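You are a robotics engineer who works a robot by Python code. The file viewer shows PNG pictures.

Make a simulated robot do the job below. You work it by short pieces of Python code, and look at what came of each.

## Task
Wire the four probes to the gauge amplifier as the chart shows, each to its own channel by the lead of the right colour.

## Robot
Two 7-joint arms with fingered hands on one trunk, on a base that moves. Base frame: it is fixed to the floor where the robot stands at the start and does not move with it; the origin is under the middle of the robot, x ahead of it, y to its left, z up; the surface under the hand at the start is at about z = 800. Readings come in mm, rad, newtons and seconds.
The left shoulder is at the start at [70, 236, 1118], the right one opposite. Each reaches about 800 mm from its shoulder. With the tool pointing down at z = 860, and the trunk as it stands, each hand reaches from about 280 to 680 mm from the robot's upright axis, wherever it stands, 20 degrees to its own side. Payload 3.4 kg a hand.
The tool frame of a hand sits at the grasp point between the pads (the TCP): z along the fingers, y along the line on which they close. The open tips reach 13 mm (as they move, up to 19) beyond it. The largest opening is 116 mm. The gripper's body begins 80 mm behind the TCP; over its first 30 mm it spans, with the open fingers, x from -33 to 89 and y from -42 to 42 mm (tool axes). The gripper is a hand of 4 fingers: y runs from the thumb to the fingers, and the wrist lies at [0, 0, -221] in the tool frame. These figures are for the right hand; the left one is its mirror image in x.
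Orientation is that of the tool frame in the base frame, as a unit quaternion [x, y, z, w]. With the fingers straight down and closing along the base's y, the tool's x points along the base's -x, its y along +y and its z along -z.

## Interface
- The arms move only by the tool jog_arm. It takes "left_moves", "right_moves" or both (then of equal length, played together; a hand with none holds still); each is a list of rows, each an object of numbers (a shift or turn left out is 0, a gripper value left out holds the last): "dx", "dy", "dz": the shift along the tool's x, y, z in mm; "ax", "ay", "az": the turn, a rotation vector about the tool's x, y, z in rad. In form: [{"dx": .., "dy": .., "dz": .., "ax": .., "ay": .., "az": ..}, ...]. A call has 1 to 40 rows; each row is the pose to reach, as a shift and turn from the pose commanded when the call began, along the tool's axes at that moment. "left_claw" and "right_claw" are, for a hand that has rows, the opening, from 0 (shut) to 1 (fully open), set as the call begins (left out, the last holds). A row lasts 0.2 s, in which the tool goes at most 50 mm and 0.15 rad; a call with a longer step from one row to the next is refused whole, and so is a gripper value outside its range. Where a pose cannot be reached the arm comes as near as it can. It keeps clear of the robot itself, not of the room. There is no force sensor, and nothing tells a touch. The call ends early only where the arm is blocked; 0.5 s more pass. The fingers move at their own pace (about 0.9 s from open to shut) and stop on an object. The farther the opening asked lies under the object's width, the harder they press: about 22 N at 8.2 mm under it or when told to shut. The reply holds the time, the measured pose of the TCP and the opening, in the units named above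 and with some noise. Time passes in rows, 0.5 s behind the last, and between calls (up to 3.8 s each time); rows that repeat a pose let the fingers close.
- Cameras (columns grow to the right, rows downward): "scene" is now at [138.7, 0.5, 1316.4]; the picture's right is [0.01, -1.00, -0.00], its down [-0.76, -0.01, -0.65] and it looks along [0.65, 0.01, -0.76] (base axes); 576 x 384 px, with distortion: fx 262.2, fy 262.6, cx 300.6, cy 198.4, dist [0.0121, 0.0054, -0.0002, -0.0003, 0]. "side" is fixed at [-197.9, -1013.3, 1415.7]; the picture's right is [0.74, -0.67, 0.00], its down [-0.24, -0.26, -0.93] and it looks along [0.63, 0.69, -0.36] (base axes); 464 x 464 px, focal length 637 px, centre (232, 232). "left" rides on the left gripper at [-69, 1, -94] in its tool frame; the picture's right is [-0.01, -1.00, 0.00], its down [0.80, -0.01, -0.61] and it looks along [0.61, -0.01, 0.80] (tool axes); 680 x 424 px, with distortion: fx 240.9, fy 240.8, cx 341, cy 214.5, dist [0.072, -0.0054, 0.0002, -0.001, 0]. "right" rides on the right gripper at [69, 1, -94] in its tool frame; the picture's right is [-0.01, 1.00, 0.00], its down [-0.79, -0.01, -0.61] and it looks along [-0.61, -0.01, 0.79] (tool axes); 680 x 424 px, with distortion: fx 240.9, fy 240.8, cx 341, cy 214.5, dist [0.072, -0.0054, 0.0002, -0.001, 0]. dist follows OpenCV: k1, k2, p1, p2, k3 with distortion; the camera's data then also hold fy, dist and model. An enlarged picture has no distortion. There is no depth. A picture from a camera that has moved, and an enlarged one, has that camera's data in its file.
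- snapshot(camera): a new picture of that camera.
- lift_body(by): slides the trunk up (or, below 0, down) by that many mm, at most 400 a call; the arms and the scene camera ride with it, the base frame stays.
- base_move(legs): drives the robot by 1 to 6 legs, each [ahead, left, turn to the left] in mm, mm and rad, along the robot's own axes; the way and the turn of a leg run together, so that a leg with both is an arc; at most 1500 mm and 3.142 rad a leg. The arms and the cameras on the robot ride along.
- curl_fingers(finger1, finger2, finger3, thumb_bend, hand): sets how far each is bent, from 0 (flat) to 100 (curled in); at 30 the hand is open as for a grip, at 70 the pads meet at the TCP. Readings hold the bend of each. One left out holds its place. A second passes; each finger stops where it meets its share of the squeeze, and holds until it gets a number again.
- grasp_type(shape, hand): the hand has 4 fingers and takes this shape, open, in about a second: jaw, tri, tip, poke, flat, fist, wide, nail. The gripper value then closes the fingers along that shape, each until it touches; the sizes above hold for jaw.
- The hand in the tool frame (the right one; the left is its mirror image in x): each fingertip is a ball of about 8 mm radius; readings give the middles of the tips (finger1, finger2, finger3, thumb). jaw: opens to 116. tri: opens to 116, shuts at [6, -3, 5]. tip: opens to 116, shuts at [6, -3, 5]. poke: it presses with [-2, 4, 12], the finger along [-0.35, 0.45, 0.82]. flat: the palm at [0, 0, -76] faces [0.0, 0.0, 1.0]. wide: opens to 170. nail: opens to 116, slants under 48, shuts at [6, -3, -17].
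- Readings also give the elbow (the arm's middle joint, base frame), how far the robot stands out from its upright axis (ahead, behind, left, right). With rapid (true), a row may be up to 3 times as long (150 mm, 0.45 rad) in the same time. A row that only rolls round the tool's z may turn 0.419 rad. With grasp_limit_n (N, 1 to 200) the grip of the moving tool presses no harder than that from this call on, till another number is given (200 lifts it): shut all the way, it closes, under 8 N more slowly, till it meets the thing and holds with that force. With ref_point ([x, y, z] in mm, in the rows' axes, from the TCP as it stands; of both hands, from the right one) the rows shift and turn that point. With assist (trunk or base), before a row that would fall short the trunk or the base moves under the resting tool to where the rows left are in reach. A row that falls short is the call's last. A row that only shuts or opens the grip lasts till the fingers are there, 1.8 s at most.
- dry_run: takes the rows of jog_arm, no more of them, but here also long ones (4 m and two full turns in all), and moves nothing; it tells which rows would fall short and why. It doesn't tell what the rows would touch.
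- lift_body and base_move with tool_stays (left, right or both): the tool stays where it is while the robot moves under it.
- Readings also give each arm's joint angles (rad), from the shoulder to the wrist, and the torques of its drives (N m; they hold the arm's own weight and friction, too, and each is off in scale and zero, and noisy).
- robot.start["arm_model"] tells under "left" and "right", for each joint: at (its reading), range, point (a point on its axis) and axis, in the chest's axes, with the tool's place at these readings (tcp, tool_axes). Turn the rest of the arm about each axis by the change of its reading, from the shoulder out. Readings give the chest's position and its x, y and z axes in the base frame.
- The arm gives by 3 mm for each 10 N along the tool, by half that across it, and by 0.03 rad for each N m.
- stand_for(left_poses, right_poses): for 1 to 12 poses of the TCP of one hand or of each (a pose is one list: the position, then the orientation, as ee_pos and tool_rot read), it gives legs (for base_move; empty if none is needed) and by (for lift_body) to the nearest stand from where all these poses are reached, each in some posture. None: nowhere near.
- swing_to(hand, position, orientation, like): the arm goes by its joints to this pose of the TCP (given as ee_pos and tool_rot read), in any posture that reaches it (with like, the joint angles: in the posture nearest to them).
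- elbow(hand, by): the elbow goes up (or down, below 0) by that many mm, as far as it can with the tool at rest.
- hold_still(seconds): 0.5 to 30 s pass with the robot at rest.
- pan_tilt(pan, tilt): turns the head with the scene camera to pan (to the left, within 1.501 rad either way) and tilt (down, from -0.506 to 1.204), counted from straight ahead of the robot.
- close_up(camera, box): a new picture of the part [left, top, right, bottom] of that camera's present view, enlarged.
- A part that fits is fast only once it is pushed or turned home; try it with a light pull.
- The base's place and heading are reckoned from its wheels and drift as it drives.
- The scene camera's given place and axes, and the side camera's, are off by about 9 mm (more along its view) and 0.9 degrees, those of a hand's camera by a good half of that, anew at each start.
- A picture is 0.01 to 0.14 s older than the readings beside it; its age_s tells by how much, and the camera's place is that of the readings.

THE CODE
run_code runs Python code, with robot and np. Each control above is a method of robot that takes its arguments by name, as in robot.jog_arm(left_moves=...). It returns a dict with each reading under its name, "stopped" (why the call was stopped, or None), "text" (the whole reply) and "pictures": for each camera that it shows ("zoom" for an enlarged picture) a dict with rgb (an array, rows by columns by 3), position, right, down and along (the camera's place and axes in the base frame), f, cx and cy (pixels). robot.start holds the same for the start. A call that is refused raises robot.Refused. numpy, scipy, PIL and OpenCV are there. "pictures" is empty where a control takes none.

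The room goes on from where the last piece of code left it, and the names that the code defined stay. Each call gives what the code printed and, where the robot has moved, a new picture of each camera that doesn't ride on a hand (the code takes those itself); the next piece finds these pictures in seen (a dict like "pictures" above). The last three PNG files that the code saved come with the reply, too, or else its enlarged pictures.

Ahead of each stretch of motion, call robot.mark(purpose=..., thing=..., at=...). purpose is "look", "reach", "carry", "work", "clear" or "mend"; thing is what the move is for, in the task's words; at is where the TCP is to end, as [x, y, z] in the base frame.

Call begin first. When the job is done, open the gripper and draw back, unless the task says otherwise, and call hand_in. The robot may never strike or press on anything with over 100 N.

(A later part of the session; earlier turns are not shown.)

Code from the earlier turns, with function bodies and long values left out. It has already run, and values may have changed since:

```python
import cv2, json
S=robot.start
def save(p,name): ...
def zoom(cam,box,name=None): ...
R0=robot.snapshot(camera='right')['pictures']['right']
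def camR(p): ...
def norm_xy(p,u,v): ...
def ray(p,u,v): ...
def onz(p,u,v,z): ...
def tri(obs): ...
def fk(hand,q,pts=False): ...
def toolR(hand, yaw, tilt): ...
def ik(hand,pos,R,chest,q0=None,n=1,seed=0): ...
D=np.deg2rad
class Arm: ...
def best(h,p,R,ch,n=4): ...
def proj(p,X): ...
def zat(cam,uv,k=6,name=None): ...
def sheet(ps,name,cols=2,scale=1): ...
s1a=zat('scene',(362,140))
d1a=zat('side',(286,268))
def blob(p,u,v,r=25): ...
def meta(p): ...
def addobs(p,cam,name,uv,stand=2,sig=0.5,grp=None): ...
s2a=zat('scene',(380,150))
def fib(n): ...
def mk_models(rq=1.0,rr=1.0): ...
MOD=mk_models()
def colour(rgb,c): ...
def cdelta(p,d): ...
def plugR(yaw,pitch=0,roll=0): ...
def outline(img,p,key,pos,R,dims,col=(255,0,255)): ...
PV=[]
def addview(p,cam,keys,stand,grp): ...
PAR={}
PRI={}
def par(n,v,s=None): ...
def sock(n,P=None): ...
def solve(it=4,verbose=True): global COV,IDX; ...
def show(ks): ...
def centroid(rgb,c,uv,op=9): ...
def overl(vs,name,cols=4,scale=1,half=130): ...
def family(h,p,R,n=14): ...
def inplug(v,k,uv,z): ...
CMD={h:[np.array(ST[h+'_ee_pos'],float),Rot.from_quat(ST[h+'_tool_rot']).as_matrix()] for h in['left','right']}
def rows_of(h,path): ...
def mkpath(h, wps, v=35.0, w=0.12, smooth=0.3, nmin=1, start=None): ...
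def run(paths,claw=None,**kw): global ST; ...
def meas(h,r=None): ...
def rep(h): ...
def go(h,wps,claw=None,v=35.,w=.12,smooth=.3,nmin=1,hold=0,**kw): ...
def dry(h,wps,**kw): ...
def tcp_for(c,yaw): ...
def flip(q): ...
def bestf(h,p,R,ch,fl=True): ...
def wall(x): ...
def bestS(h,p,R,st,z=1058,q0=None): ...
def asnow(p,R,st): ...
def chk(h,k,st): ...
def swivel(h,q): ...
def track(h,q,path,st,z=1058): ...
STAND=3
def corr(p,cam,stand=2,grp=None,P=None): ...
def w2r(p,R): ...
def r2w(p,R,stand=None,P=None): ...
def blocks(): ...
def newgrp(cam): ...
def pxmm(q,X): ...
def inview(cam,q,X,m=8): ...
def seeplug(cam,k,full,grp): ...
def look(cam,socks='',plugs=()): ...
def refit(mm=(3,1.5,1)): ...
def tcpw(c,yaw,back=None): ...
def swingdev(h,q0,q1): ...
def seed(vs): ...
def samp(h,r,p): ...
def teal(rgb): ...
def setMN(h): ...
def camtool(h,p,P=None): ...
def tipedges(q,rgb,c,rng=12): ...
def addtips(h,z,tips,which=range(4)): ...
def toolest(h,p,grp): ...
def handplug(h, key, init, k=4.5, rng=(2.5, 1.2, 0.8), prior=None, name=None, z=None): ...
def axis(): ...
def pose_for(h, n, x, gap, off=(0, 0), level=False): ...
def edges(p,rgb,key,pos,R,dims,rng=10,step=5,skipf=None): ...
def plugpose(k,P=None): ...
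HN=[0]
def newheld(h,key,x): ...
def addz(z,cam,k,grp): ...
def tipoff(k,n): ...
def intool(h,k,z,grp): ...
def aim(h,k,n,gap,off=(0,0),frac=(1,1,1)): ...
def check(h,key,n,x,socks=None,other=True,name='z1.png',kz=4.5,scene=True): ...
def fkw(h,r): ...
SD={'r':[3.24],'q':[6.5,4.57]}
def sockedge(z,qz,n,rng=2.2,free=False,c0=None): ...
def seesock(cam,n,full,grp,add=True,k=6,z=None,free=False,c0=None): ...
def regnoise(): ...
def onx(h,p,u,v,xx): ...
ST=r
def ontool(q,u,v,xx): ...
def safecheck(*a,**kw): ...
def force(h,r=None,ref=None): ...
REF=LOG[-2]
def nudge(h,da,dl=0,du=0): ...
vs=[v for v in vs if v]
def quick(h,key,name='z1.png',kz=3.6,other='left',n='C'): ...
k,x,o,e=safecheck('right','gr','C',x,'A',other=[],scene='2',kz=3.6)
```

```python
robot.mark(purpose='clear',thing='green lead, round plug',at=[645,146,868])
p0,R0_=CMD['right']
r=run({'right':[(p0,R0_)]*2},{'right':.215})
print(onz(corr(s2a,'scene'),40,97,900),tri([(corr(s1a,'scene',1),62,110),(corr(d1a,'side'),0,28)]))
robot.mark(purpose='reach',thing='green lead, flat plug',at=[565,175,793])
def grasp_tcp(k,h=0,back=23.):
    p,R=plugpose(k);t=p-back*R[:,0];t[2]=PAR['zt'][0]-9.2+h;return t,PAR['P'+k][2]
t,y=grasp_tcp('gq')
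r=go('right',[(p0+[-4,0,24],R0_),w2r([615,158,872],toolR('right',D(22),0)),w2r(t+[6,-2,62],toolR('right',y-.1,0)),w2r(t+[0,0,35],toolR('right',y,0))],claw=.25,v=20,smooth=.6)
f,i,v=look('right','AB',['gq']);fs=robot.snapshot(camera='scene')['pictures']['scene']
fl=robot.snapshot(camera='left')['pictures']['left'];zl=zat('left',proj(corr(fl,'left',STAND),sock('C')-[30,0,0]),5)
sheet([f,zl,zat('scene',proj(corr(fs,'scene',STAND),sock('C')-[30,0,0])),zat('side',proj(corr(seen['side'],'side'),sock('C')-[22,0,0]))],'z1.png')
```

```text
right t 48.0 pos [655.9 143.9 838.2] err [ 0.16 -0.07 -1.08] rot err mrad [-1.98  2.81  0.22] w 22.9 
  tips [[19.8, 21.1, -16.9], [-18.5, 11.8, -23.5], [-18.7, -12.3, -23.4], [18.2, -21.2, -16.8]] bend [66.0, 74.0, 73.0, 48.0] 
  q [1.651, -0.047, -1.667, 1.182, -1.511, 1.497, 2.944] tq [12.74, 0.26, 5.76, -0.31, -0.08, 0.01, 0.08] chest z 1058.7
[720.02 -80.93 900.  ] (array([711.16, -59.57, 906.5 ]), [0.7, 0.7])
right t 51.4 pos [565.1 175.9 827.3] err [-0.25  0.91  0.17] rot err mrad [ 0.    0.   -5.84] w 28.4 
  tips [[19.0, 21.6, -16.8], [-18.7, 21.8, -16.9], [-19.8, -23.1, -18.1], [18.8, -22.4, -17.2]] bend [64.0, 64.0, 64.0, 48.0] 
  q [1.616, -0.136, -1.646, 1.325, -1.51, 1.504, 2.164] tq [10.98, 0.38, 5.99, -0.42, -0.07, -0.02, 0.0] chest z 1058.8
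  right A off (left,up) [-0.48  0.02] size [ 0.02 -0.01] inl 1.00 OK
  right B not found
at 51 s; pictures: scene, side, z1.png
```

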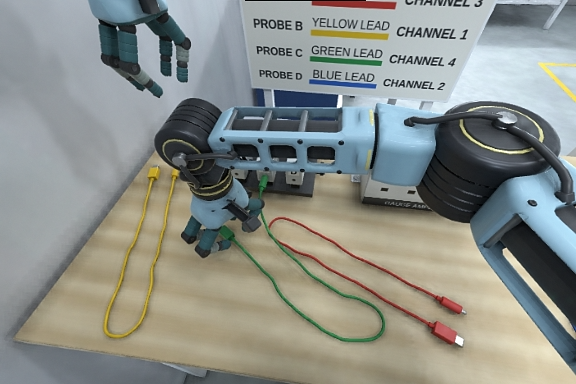

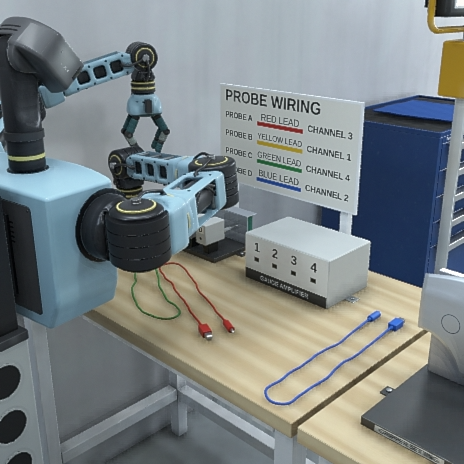

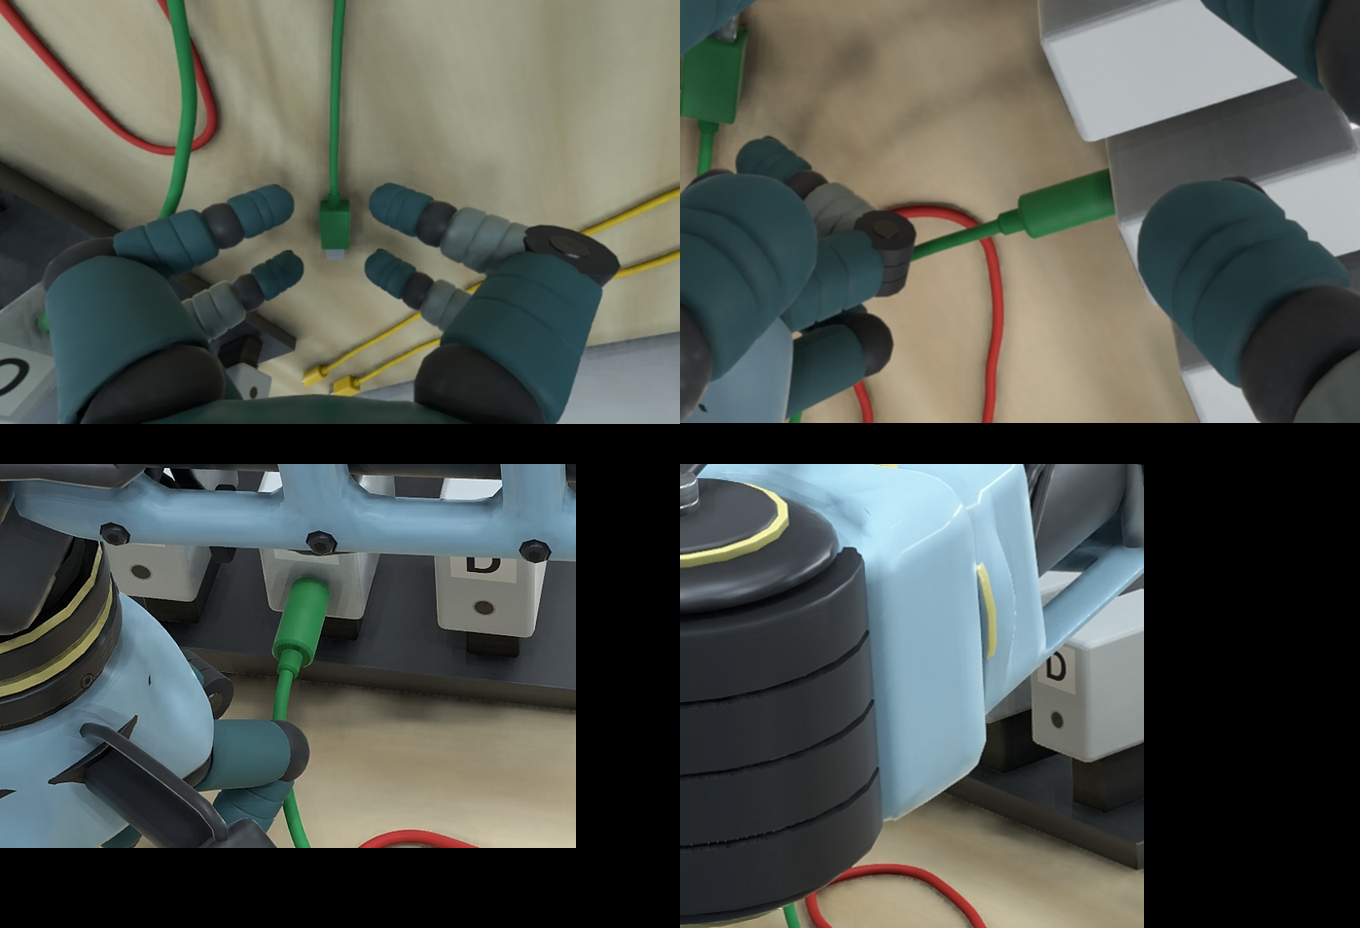

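```python
def seated(key,n,views,refs=()):
    a,l,y=axis();HN[0]+=1;k=key+str(HN[0]);par('P'+k,np.r_[sock(n)-15*a,y,0,0],[3,.5,.5,.03,.03,.03]);vh=[]
    for cam in views:
        fo=robot.snapshot(camera=cam)['pictures'][cam];g=newgrp(cam) if cam!='side' else None;uv=inview(cam,corr(fo,cam,STAND),plugpose(k)[0])
        if uv is None: continue
        for c_,m in refs:
            if c_==cam: seesock(cam,m,fo,g) if len(m)==1 else seeplug(cam,m,fo,g)
        vh.append(addz(zat(cam,uv),cam,k,g))
    refit((2,1,.7));tipoff(k,n);overl(vh,'z2.png',half=130,scale=1.6);return k
seated('gr','C',['scene','left'],[('scene','B'),('scene','D'),('left','yr')])
pe,Re=toolest('right',f,v[0]['grp']);print('plug in tool',Re.T@(plugpose('gq')[0]-pe),PAR['Pgq'],'tool-cmd',pe-r2w(*CMD['right'])[0])
t,y=grasp_tcp('gq')
r=go('right',[w2r(t,toolR('right',y,0))],v=12,smooth=.9)
x,z,im0=handplug('right','gq',[-23,0,-15.5,0,0,0],k=3,prior=[3,3,3,.05,.01,.01])
ok=abs(x[1])<3.5 and x[2]<-14 and not r['stopped'];im1=im0
if ok:
    r=run({'right':[tuple(CMD['right'])]},{'right':.03})
    x,z,im1=handplug('right','gq',x,k=3,prior=[3,3,3,.1,.1,.05])
sheet([im0,im1],'z1.png')
```

```text
scene B off (left,up) [ 0.24 -0.09] size [-0.   -0.04] inl 0.90 OK
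  scene D off (left,up) [0.12 0.05] size [0.02 0.01] inl 0.93 OK
chi 0.1301110576116516 3447
chi 0.12411937851276297 3444
chi 0.12427050758788191 3445
tip gap,left,up [-9.17 -0.04  0.32] +- [0.32 0.23 0.42] yaw,pitch(down+),roll [ 0.58 -0.73  0.14] +- [0.35 0.53 1.71]
plug in tool [-22.08  -0.71  20.37] [575.85 195.5    1.05] tool-cmd [-0.19  1.27  1.38]
right t 52.9 pos [566.  175.8 791.9] err [ 0.62  0.76 -0.22] rot err mrad [ 0.    0.   -5.33] w 28.7 
  tips [[19.0, 21.6, -16.8], [-18.7, 21.8, -16.9], [-19.8, -23.1, -18.1], [18.8, -22.4, -17.2]] bend [64.0, 64.0, 64.0, 48.0] 
  q [1.56, -0.143, -1.698, 1.309, -1.552, 1.447, 2.159] tq [10.82, -0.46, 5.7, -0.5, -0.09, 0.03, 0.03] chest z 1058.8
plug in tool [-21.48  -0.07 -15.32] yaw,pitch(down+),roll deg [-0.4   1.2  -0.14] sd [0.2  0.04 0.17] [0.14 0.32 0.28] n 112 rms mm 0.13
right t 53.7 pos [566.3 175.7 792.2] err [0.92 0.66 0.08] rot err mrad [ 1.   -1.73 -5.33] w 10.2 
  tips [[19.3, 13.4, -16.7], [-18.8, 15.3, -17.2], [-19.5, -15.2, -17.0], [19.0, -12.7, -16.2]] bend [72.0, 71.0, 70.0, 48.0] 
  q [1.56, -0.143, -1.698, 1.309, -1.552, 1.447, 2.161] tq [10.78, -0.32, 5.55, -0.06, 0.07, 0.03, 0.03] chest z 1058.8
plug in tool [-21.11  -0.05 -16.01] yaw,pitch(down+),roll deg [-0.53  2.02 -0.01] sd [0.32 0.05 0.29] [0.22 0.48 0.43] n 70 rms mm 0.10
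at 54 s; pictures: scene, side, z2.png, z1.png
```

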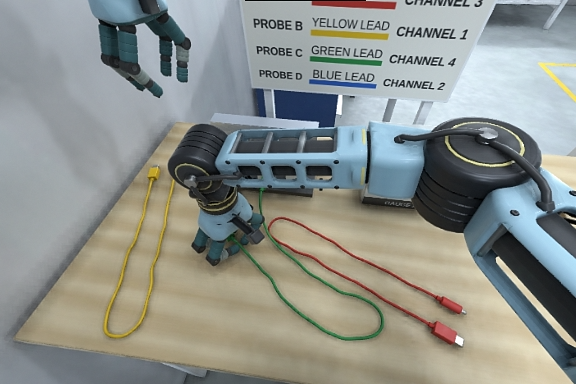

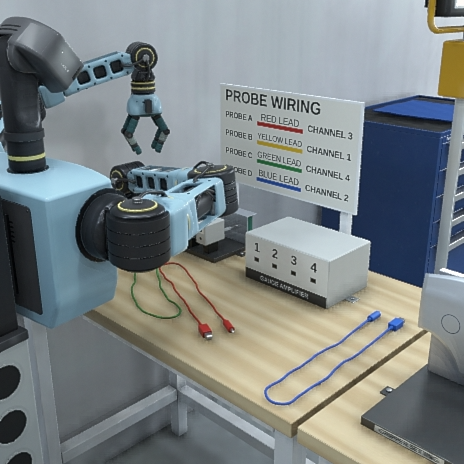

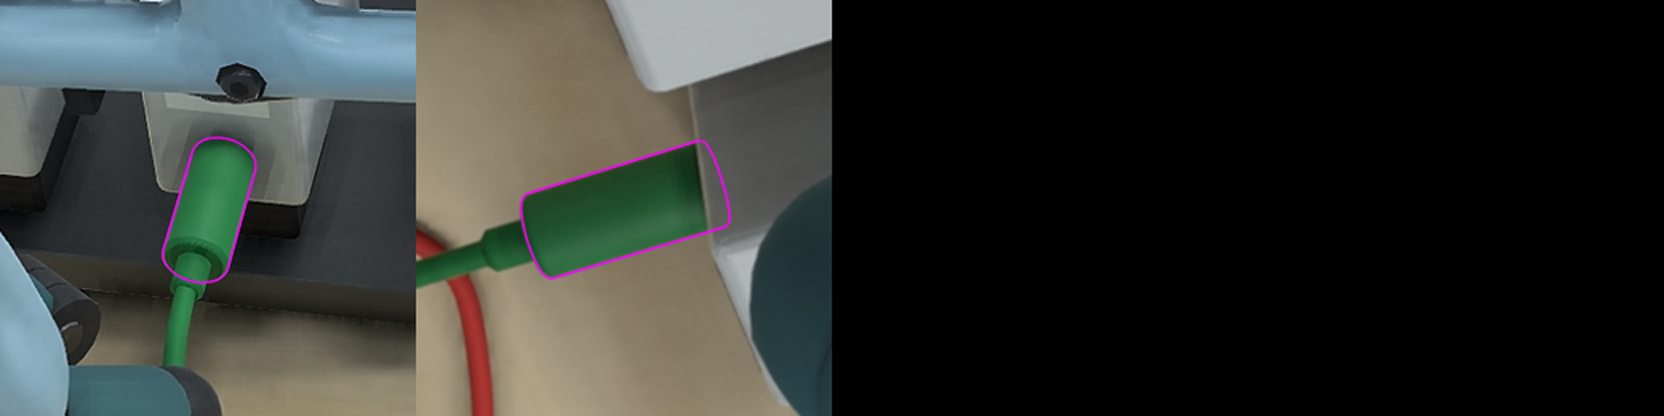

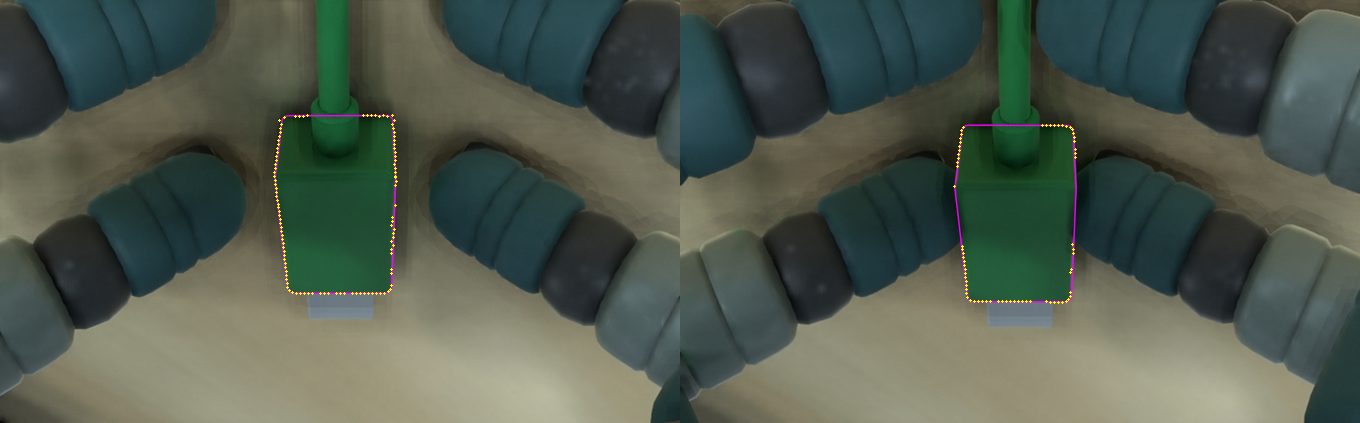

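```python
zgrip=z;xgrip=x.copy()
robot.mark(purpose='carry',thing='green lead, flat plug, to channel 4',at=[678,-253,841])
p0,R0_=CMD['right'];x[4]=0;pt,Rt=w2r(*pose_for('right','4',x,12))
pa=mkpath('right',[(p0+[0,0,20],R0_)],v=10,smooth=0)
wp=[w2r([578,160,860],toolR('right',D(50),0)),w2r([608,80,885],toolR('right',D(25),0)),w2r([628,-60,880],toolR('right',D(5),0)),w2r([634,-200,858],toolR('right',D(0),0)),(pt+[-10,2,2],Rt),(pt,Rt)]
pb=mkpath('right',wp,v=30,w=.11,smooth=.7,start=pa[-1]);print(len(pb))
r=run({'right':pa+pb+[pb[-1]]})
# let corner radii and the edge bias be fitted too
def ext(A,B,kind):
    Z=np.zeros(A.shape[:2]+(2,));Z[:,:,0 if kind=='q' else 1]=B;return np.concatenate([A,Z],2),np.zeros_like(B)
MOD={kk:ext(*MOD[kk],kk) for kk in MOD}
for v in PV:
    for kk,E in v.get('E',{}).items():
        if E is not None: E[0],E[1]=ext(E[0],E[1],kk[1])
PAR['dims']=np.r_[PAR['dims'],1.,1.];PRI['dims']=(np.array([30,18,14,30,14,1,1.]),np.array([1,1,1,1,1,.5,.5]))
solve(3);show(['dims','zt'])
handplug('right','gq',xgrip,z=zgrip,prior=[3,3,3,.1,.1,.05])
k,x,o,e=safecheck('right','gq','4',x,'34',other=['side'],scene='12',kz=3.3)
```

```text
24
right t 60.9 pos [ 655.  -256.   841.2] err [-0.27 -1.11  1.08] rot err mrad [ 1.87  4.07 -2.24] w 4.3 
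  tips [[18.8, 9.9, -17.0], [-18.7, 13.1, -14.2], [-19.1, -13.2, -15.6], [19.4, -8.5, -17.9]] bend [74.0, 71.0, 71.0, 50.0] 
  q [1.632, 1.321, -1.621, 2.056, -1.552, 1.571, 2.426] tq [7.7, -1.22, 6.3, -0.04, 0.01, 0.06, 0.02] chest z 1058.1
chi 0.12071912953939924 3445
dims [29.7778 17.7506 13.7683 29.8779 13.8141  1.3427  1.085 ] +- [0.0778 0.0529 0.0881 0.0833 0.0223 0.1058 0.0884]
zt [801.2495] +- [0.4468]
plug in tool [-21.27  -0.07 -15.84] yaw,pitch(down+),roll deg [-0.59  1.66 -0.05] sd [0.28 0.04 0.25] [0.19 0.45 0.39] n 71 rms mm 0.10
  right 3 off (left,up) [0.5  1.27] size [-0.04  0.  ] inl 0.20 rejected
  right 4 off (left,up) [0.23 0.41] size [ 0.06 -0.08] inl 1.00 OK
plug in tool [-21.72   0.13 -14.06] yaw,pitch(down+),roll deg [-0.71  0.37  0.23] sd [0.27 0.03 0.25] [0.21 0.44 0.44] n 92 rms mm 0.07
  scene 1 off (left,up) [ 0.06 -0.06] size [ 0.02 -0.09] inl 0.91 OK
  scene 2 off (left,up) [ 0.07 -0.09] size [-0.   -0.12] inl 0.86 OK
chi 0.12033773209946352 3520
chi 0.12025112630917129 3524
tip gap,left,up [10.95  0.   -0.23] +- [0.3  0.19 0.28] yaw,pitch(down+),roll [-0.07 -0.12  0.44] +- [0.32 0.65 0.65]
in tool [-22.2    0.1  -13.61] [-0.68 -0.34  0.31] tool-cmd [-0.44 -0.09  2.2 ] [2.18 3.84 0.64]
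at 61 s; pictures: scene, side, z1.png
```

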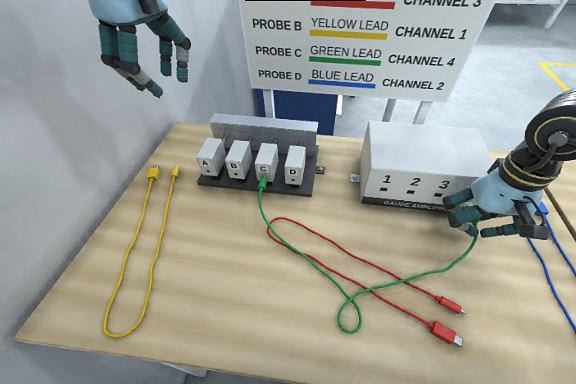

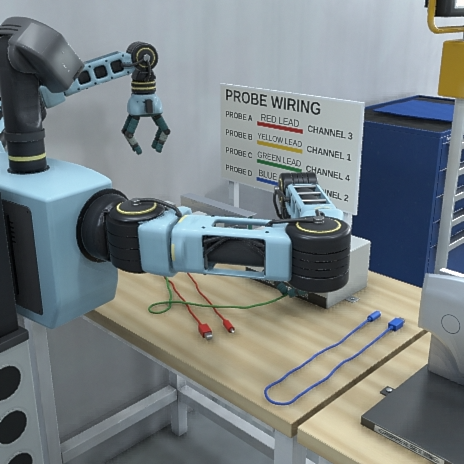

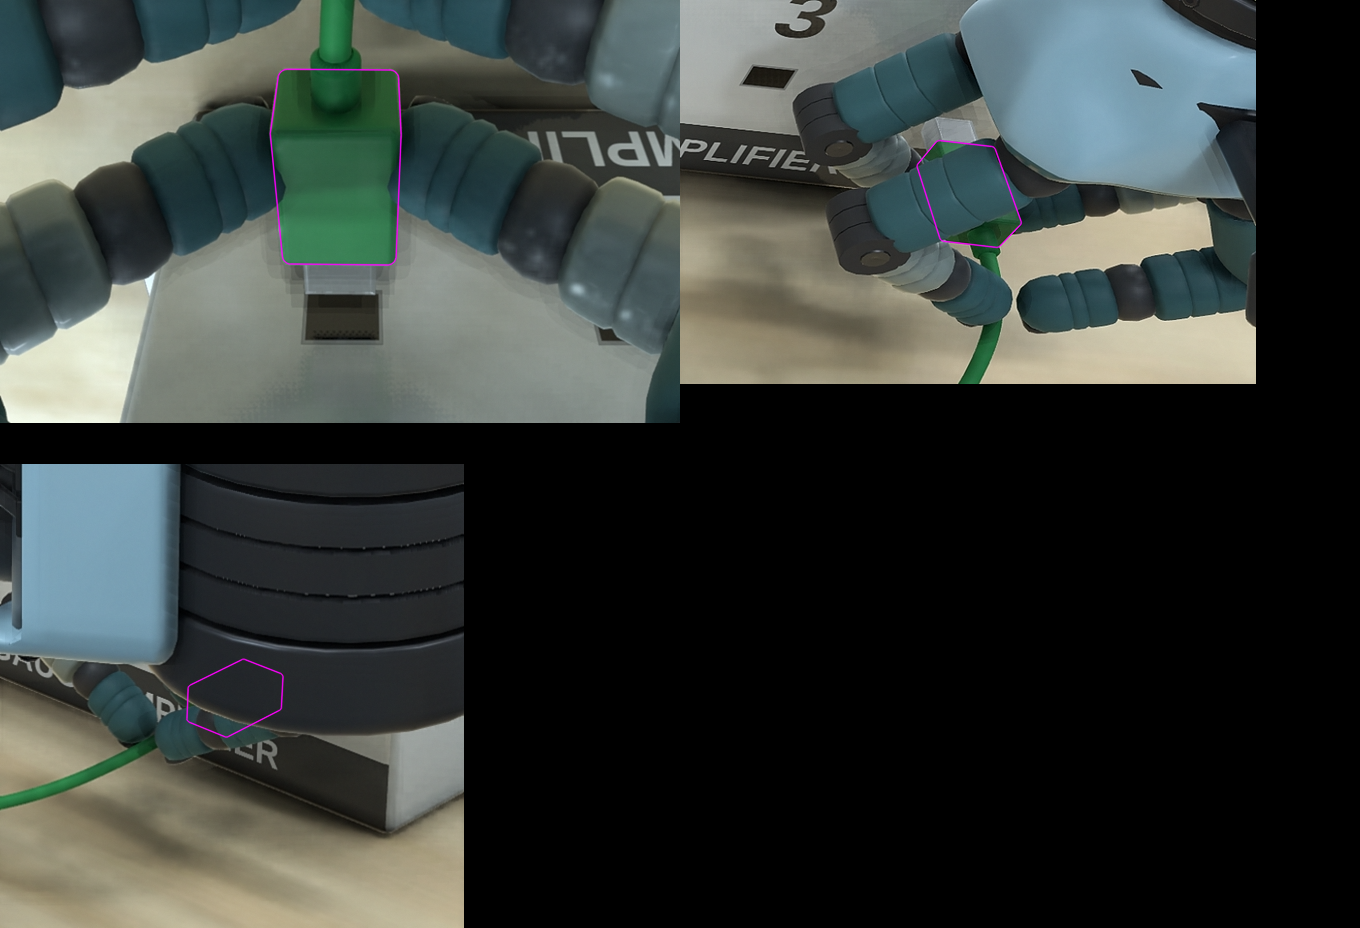

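```python
SD['q']=[6.52,4.48]
r=go('right',[aim('right',k,'4',2.,frac=(0,0,0))],v=3.5,smooth=.6)
k,x,o,e=safecheck('right','gq','4',x,'4',other=[],scene='23',kz=3.3);REF=ST
```

```text
right t 62.6 pos [ 664.1 -255.5  840. ] err [-0.1  -1.1  -0.35] rot err mrad [ 1.87  4.07 -2.24] w 4.3 
  tips [[18.8, 9.9, -17.0], [-18.7, 12.9, -16.2], [-19.1, -13.2, -15.6], [19.4, -8.5, -17.9]] bend [74.0, 71.0, 71.0, 50.0] 
  q [1.627, 1.297, -1.621, 2.018, -1.553, 1.569, 2.412] tq [7.52, -1.18, 6.2, -0.43, -0.06, 0.0, 0.01] chest z 1058.1
  right 4 off (left,up) [-0.38  0.16] size [-0.02  0.  ] inl 0.64 OK
plug in tool [-21.44   0.04 -14.15] yaw,pitch(down+),roll deg [-0.94 -0.42 -0.06] sd [0.26 0.03 0.25] [0.21 0.46 0.45] n 86 rms mm 0.08
  scene 2 off (left,up) [ 0.02 -0.06] size [-0.02 -0.03] inl 0.84 OK
  scene 3 off (left,up) [ 0.1  -0.01] size [-0.12 -0.02] inl 0.77 OK
chi 0.12052757837407072 3598
chi 0.12016649944938453 3598
tip gap,left,up [ 2.09 -0.28 -1.33] +- [0.28 0.19 0.28] yaw,pitch(down+),roll [-0.29 -0.39  0.11] +- [0.34 0.64 0.67]
in tool [-21.59   0.04 -14.02] [-0.86 -0.7   0.05] tool-cmd [-0.02 -0.2   0.38] [ 0.85  5.45 -0.26]
at 63 s; pictures: scene, side, z1.png
```

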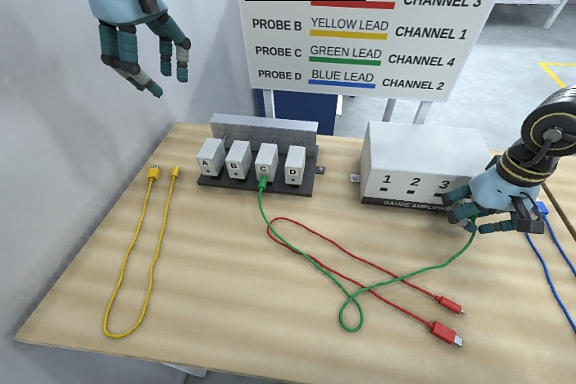

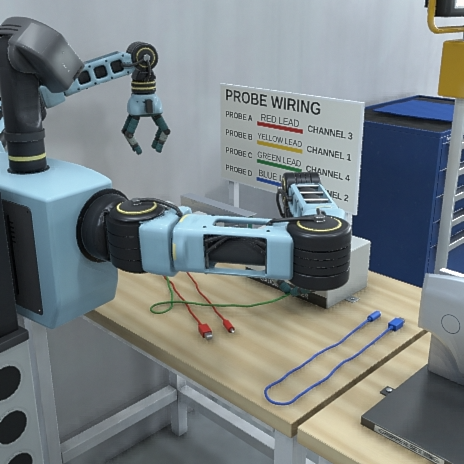

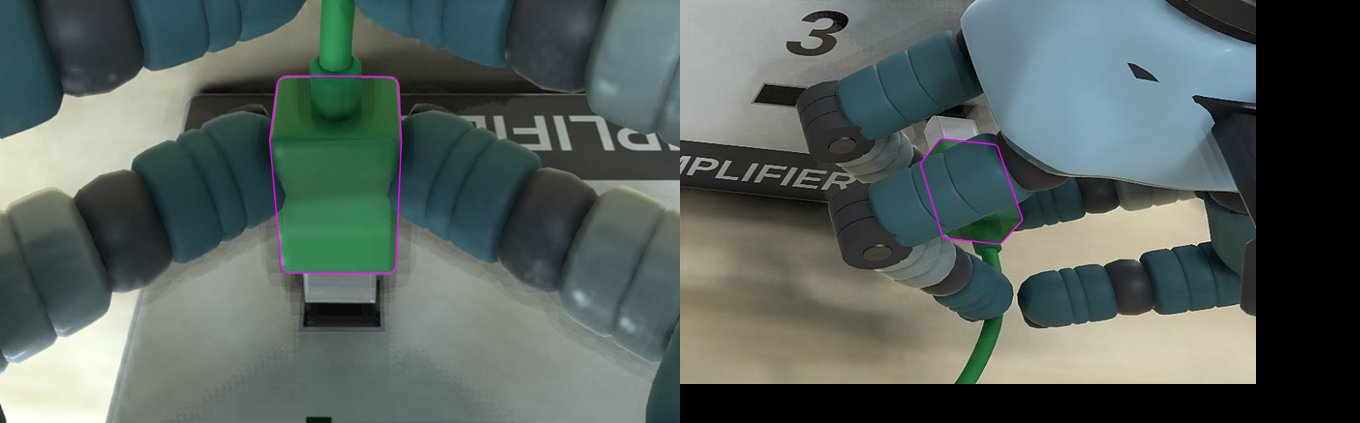

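```python
robot.mark(purpose='work',thing='green lead, flat plug, into channel 4',at=[680,-254,841])
r=go('right',[aim('right',k,'4',1.,off=(0,-.1),frac=(0,0,0)),aim('right',k,'4',-6.,off=(0,-.1),frac=(0,0,0))],v=2.,smooth=.2);force('right',ST,REF)
k,x,o,e=safecheck('right','gq','4',x,'4',other=[],scene='2',kz=3.3)
```

```text
right t 64.0 pos [ 671.6 -254.5  842. ] err [-0.67 -0.83  0.42] rot err mrad [ 1.87  4.07 -2.24] w 4.3 
  tips [[18.8, 9.9, -17.0], [-18.7, 12.9, -16.2], [-19.1, -13.2, -15.6], [19.4, -8.5, -17.9]] bend [74.0, 71.0, 71.0, 50.0] 
  q [1.627, 1.274, -1.616, 1.981, -1.55, 1.573, 2.4] tq [9.04, -1.33, 7.61, -1.18, -0.72, -0.57, 0.01] chest z 1058.3
force on the plug (in,left,up) N [ 3.98 -0.07  1.99]
  right 4 off (left,up) [ 0.35 -0.44] size [0.04 0.  ] inl 0.48 rejected
plug in tool [-21.04   0.03 -14.12] yaw,pitch(down+),roll deg [-1.07  0.76 -0.25] sd [0.26 0.04 0.24] [0.2  0.44 0.45] n 89 rms mm 0.09
  scene 2 off (left,up) [ 0.01 -0.16] size [-0.01 -0.02] inl 0.89 OK
chi 0.12170759182683015 3665
chi 0.1210655342845746 3664
tip gap,left,up [-4.47  0.43  0.19] +- [0.56 0.48 0.57] yaw,pitch(down+),roll [-0.42  0.65 -0.11] +- [0.32 0.72 0.68]
in tool [-21.36  -0.01 -13.83] [-0.97  0.24 -0.23] tool-cmd [-1.44  0.29  1.41] [ 1.69  7.21 -0.86]
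at 64 s; pictures: scene, side, z1.png
```

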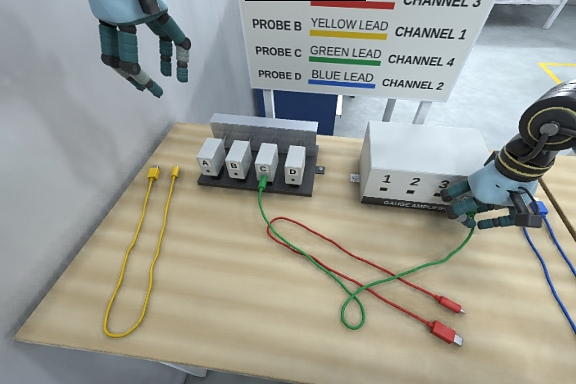

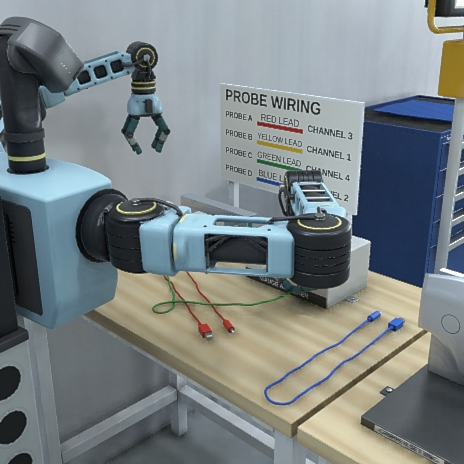

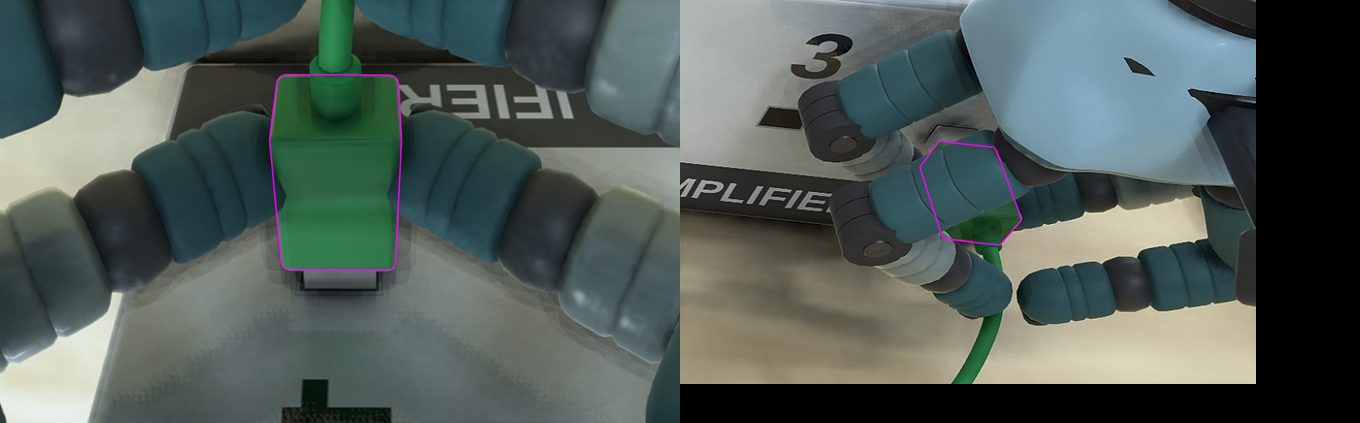

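```python
r=go('right',[nudge('right',10.,-.1,-.5)],v=2.2,smooth=.2);F=force('right',ST,REF)
k,x,o,e=safecheck('right','gq','4',x,'3',other=[],scene='2',kz=3.3)
```

```text
right t 65.6 pos [ 678.7 -254.3  840.2] err [-3.56 -1.09 -0.88] rot err mrad [-0.07  2.   -2.24] w 4.3 
  tips [[18.8, 9.9, -17.0], [-18.7, 12.9, -16.2], [-19.1, -13.2, -15.6], [19.4, -8.5, -17.9]] bend [74.0, 72.0, 71.0, 50.0] 
  q [1.658, 1.248, -1.658, 1.941, -1.545, 1.557, 2.386] tq [10.4, -2.13, 8.4, -1.94, -1.26, -1.44, -0.05] chest z 1060.4
force on the plug (in,left,up) N [8.75 1.18 1.94]
  right 3 not found
plug in tool [-20.34   0.05 -14.64] yaw,pitch(down+),roll deg [-1.1   1.16  0.46] sd [0.23 0.03 0.21] [0.22 0.69 0.57] n 66 rms mm 0.06
  scene 2 off (left,up) [-0.01 -0.03] size [-0.01 -0.07] inl 0.86 OK
chi 0.12244473552881271 3713
chi 0.12137175785776635 3715
tip gap,left,up [-12.07   0.13   0.56] +- [0.57 0.5  0.73] yaw,pitch(down+),roll [-0.61  1.67  0.35] +- [0.36 1.04 0.91]
in tool [-20.24   0.06 -14.71] [-1.07  1.48  0.36] tool-cmd [-2.45  0.07  1.83] [-0.42  3.26 -1.84]
at 66 s; pictures: scene, side, z1.png
```

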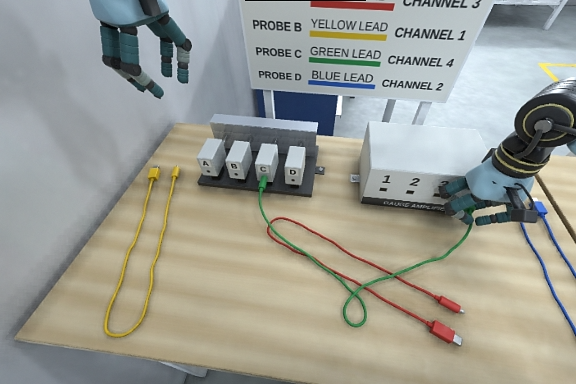

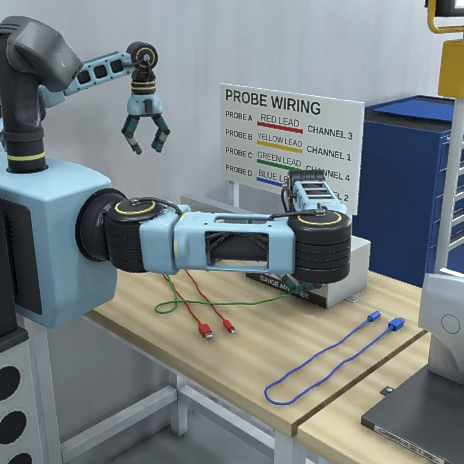

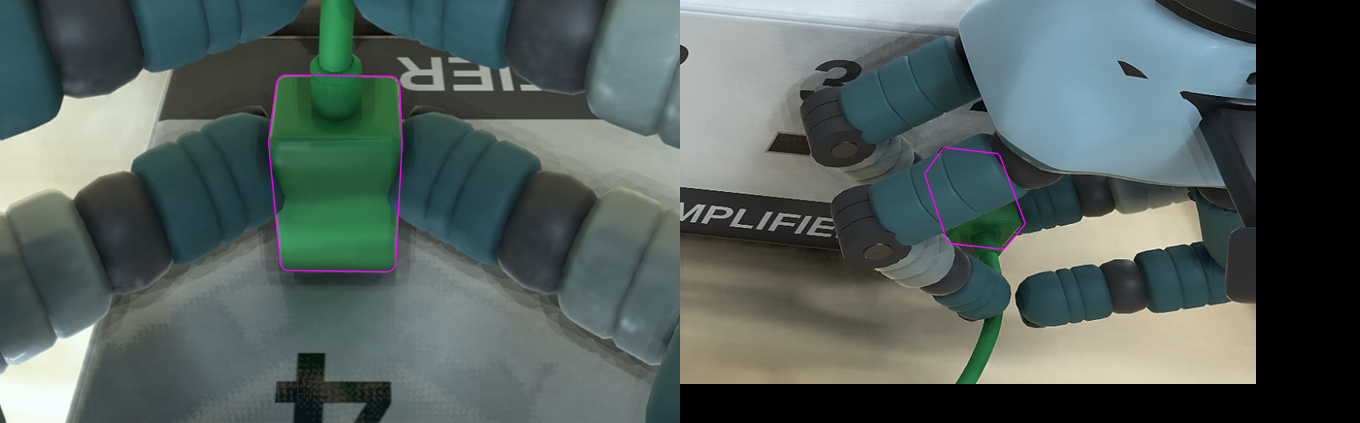

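```python
r=go('right',[nudge('right',3.,0,0)],v=1.5,smooth=0);F=force('right',ST,REF)
x=quick('right','gq',other=None,name='z2.png')
if F>12:
    r=go('right',[nudge('right',-(F*.36+2.4),0,.3)],v=3,smooth=.3);F=force('right',ST,REF)
    x=quick('right','gq',other=None)
```

```text
right t 66.3 pos [ 680.6 -253.1  842. ] err [-4.65 -0.06  0.92] rot err mrad [-0.07  2.   -2.24] w 4.3 
  tips [[18.8, 9.9, -17.0], [-18.7, 12.9, -16.2], [-19.1, -13.2, -15.6], [19.4, -8.5, -17.9]] bend [74.0, 72.0, 71.0, 50.0] 
  q [1.656, 1.243, -1.658, 1.934, -1.545, 1.557, 2.381] tq [10.84, -2.53, 8.98, -2.76, -1.95, -2.24, -0.04] chest z 1060.2
force on the plug (in,left,up) N [14.    1.73  0.56]
plug in tool [-20.27   0.03 -14.43] yaw,pitch(down+),roll deg [-0.93  1.27 -0.11] sd [0.23 0.03 0.2 ] [0.22 0.72 0.55] n 70 rms mm 0.07
right t 67.5 pos [ 678.8 -252.5  841.4] err [0.98 0.96 0.02] rot err mrad [ 1.87  4.07 -2.24] w 4.4 
  tips [[18.8, 9.9, -17.0], [-18.7, 12.9, -16.2], [-19.1, -13.2, -15.6], [19.4, -8.5, -17.9]] bend [74.0, 72.0, 71.0, 50.0] 
  q [1.656, 1.255, -1.653, 1.951, -1.545, 1.559, 2.388] tq [8.6, -1.02, 6.34, 0.37, 0.43, 0.17, -0.01] chest z 1060.7
force on the plug (in,left,up) N [-2.55  0.93  2.52]
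plug in tool [-21.01   0.05 -14.49] yaw,pitch(down+),roll deg [-0.71  1.46 -0.  ] sd [0.23 0.03 0.2 ] [0.23 0.65 0.56] n 70 rms mm 0.08
at 68 s; pictures: scene, side, z2.png, z1.png
```

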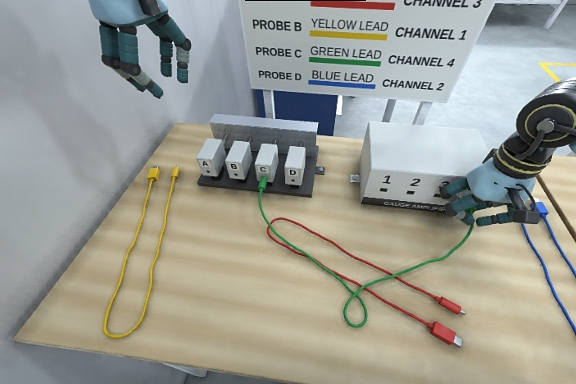

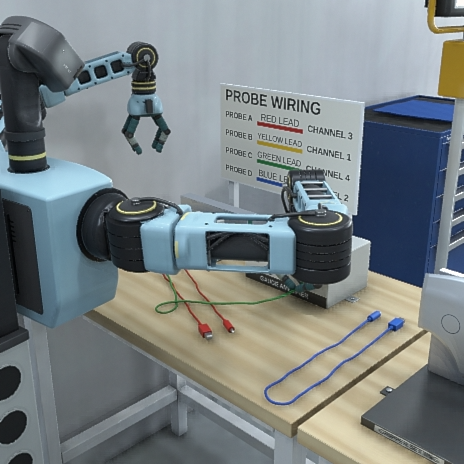

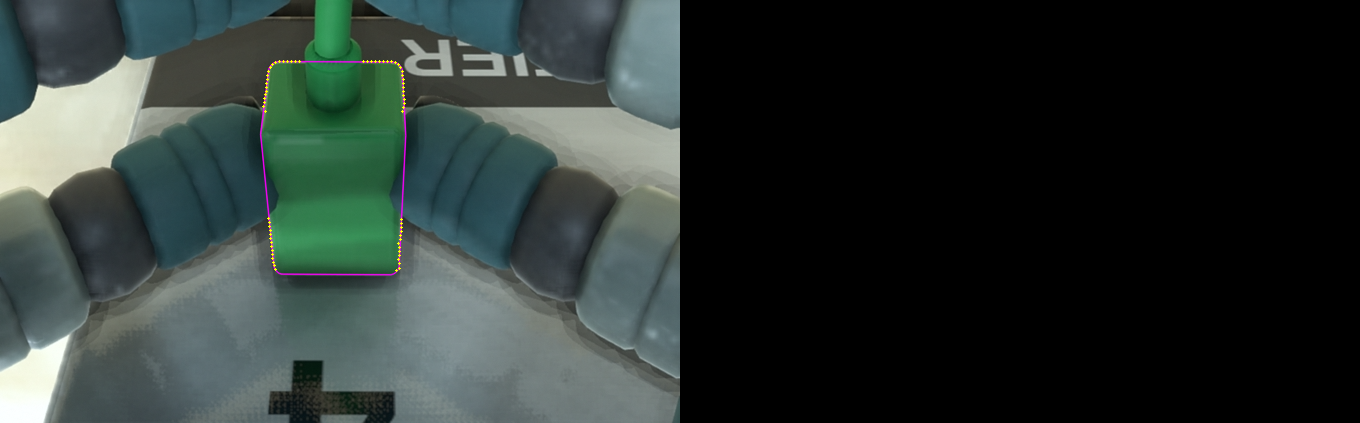

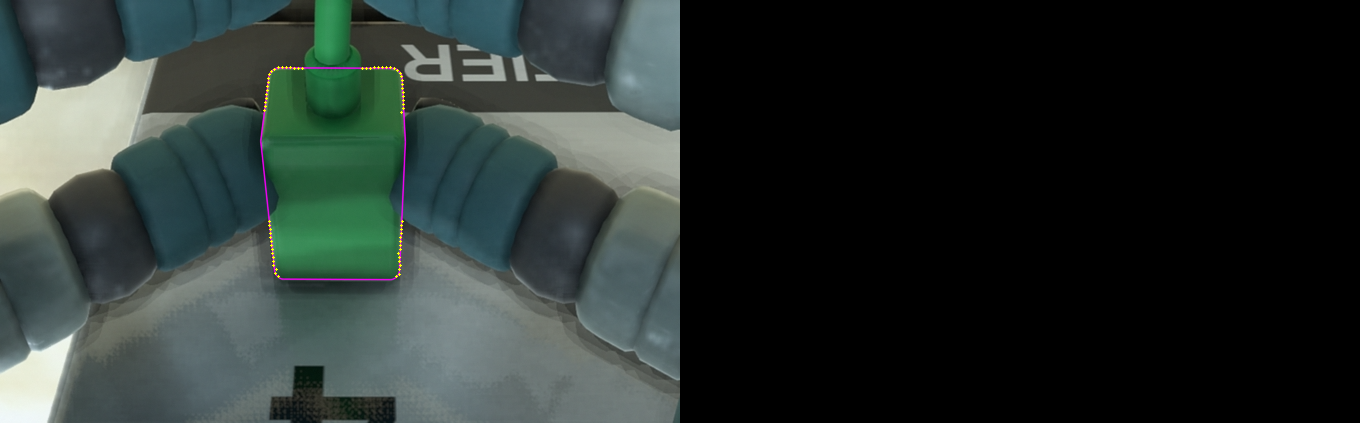

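```python
robot.mark(purpose='clear',thing='green lead, flat plug',at=[640,-370,920])
r=run({'right':[tuple(CMD['right'])]},{'right':.27})
f=robot.snapshot(camera='right')['pictures']['right'];save(zat('right',(340,250),2.4),'z1.png')
```

```text
right t 69.0 pos [ 677.5 -253.1  840.7] err [-0.32  0.36 -0.68] rot err mrad [ 1.87  4.07 -2.24] w 29.5 
  tips [[18.9, 24.2, -16.6], [-18.8, 17.3, -22.3], [-18.6, -16.6, -23.1], [19.1, -23.4, -17.1]] bend [63.0, 71.0, 71.0, 48.0] 
  q [1.656, 1.257, -1.655, 1.955, -1.545, 1.56, 2.389] tq [9.06, -0.55, 6.73, 0.2, -0.02, 0.04, 0.06] chest z 1060.6
at 69 s; pictures: scene, side, z1.png
```

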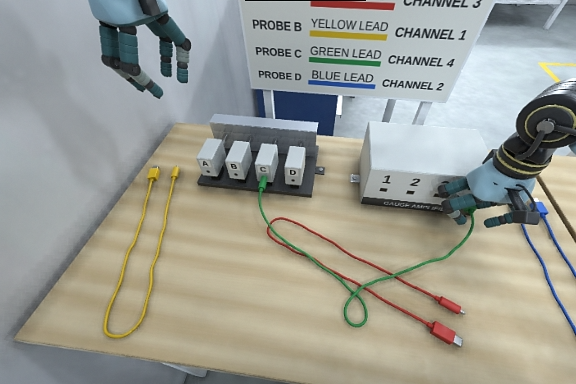

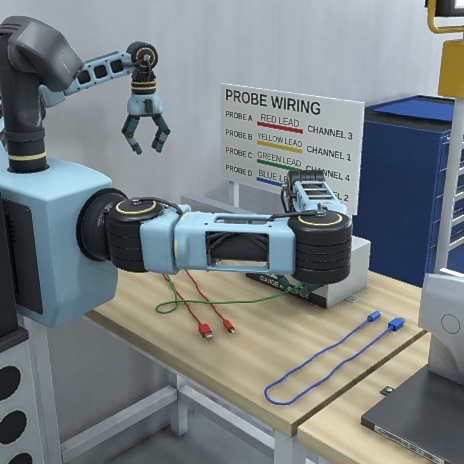

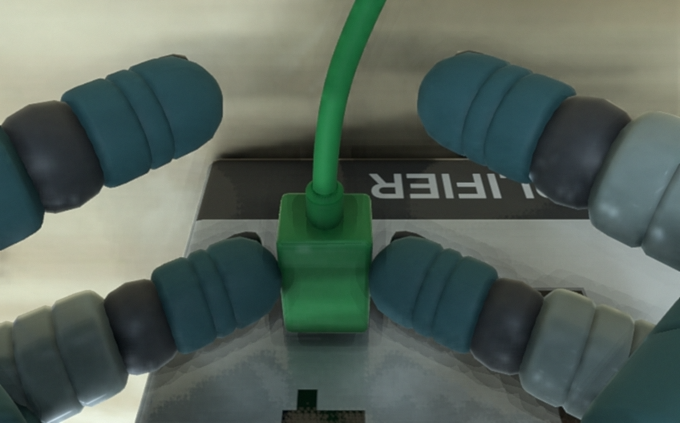

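```python
p0,R0_=CMD['right']
r=go('right',[(p0+[-3,0,24],R0_),w2r([645,-275,915],toolR('right',D(12),0))],v=22,smooth=.6)
seated('gq','4',['scene','right','side'],[('scene','3'),('scene','2'),('right','3')])
q=corr(S['pictures']['scene'],'scene',1)
for uv in [(393,333),(403,336),(415,334),(203,346),(212,343)]: print('leg foot',onz(q,*uv,0))
im=cv2.resize(S['pictures']['scene']['rgb'][255:355,370:520],None,fx=5,fy=5,interpolation=cv2.INTER_CUBIC);save({'rgb':im},'z1.png')
```

```text
right t 70.7 pos [ 644.3 -274.9  914.1] err [-1.45  0.55 -0.9 ] rot err mrad [ 3.98  0.42 -0.92] w 30.9 
  tips [[18.9, 24.2, -16.6], [-18.1, 22.5, -18.0], [-18.4, -22.7, -17.7], [19.1, -23.4, -17.1]] bend [63.0, 63.0, 63.0, 48.0] 
  q [1.768, 1.377, -1.531, 2.054, -1.424, 1.754, 2.239] tq [7.61, -2.33, 6.24, -0.83, 0.06, 0.1, 0.01] chest z 1060.5
  scene 3 off (left,up) [0.04 0.07] size [-0.01 -0.  ] inl 0.95 OK
  scene 2 off (left,up) [0.11 0.07] size [-0.02 -0.03] inl 0.93 OK
  right 3 off (left,up) [-1.4  -0.41] size [-0.05 -0.01] inl 1.00 OK
chi 0.12736369155403635 3833
chi 0.12232949162512378 3832
chi 0.12237175934200559 3832
tip gap,left,up [-12.93   0.05   0.08] +- [0.18 0.16 0.27] yaw,pitch(down+),roll [-0.68  1.59 -0.47] +- [0.22 0.46 0.56]
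leg foot [ 435.19 -426.06    0.  ]
leg foot [ 423.5  -468.32    0.  ]
leg foot [ 432.3  -524.52    0.  ]
leg foot [378.63 419.64   0.  ]
leg foot [390.23 383.03   0.  ]
at 71 s; pictures: scene, side, z2.png, z1.png
```

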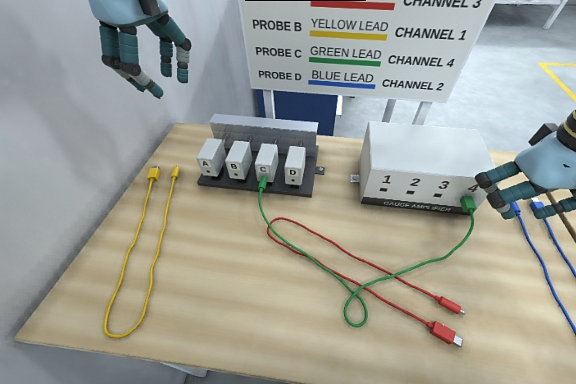

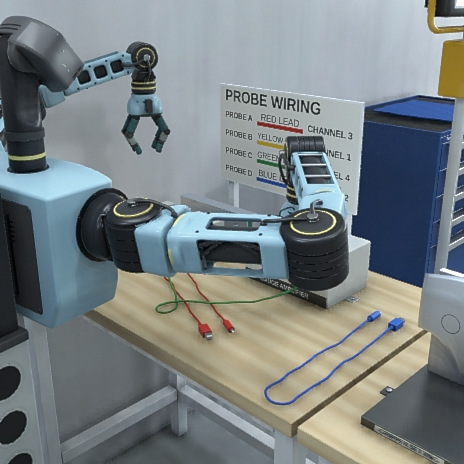

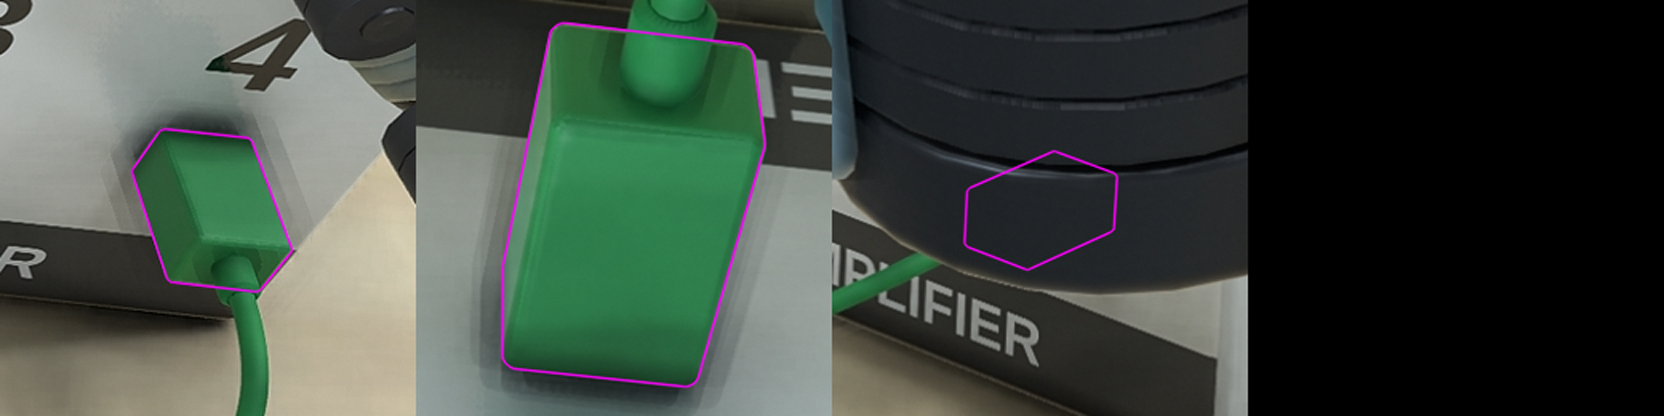

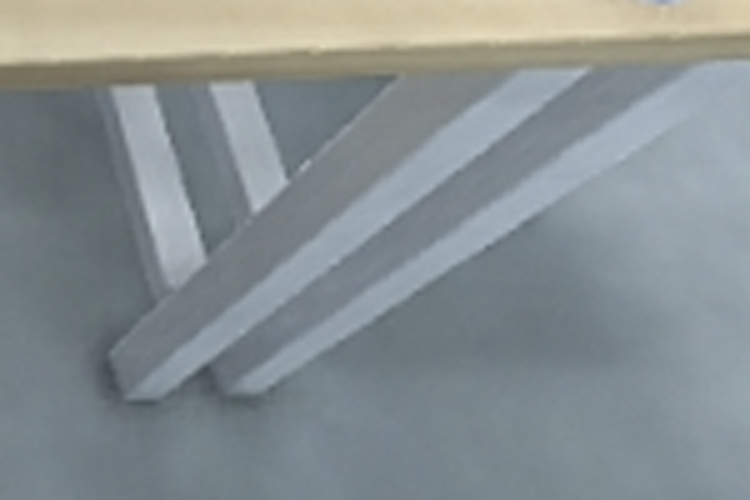

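```python
qs=corr(seen['side'],'side')
print('plate',[onz(qs,*uv,812).round(0) for uv in[(361,416),(428,362)]])
q1=corr(S['pictures']['scene'],'scene',1)
print('plate',[onz(q1,*uv,812).round(0) for uv in[(501,166),(549,228)]])
o_,d_=ray(qs,424,274)
for yy in(-560,-600,-640): print('upright top on its ray',(o_+d_*(yy-o_[1])/d_[1]).round(0))
v=PV[11];print('tongue',inplug(v,'rq',(283,54),4.2),inplug(v,'rq',(267,105),4.2),inplug(v,'rq',(275,49),2.2),inplug(v,'rq',(261,99),2.2),'pin',inplug(v,'rr',(210+9,230+47),0))
sheet([zoom('side',[330,230,464,364]),R0['rgb'][:, :340]],'z1.png')
```

```text
plate [array([ 478., -555.,  812.]), array([ 684., -542.,  812.])]
plate [array([ 672., -543.,  812.]), array([ 474., -553.,  812.])]
upright top on its ray [ 604. -560. 1010.]
upright top on its ray [ 533. -600. 1046.]
upright top on its ray [ 462. -640. 1081.]
tongue [25.76 -5.57  4.2 ] [25.78  5.75  4.2 ] [27.77 -5.54  2.2 ] [27.46  5.46  2.2 ] pin [24.33  0.33  0.  ]
at 71 s; pictures: z1.png
```

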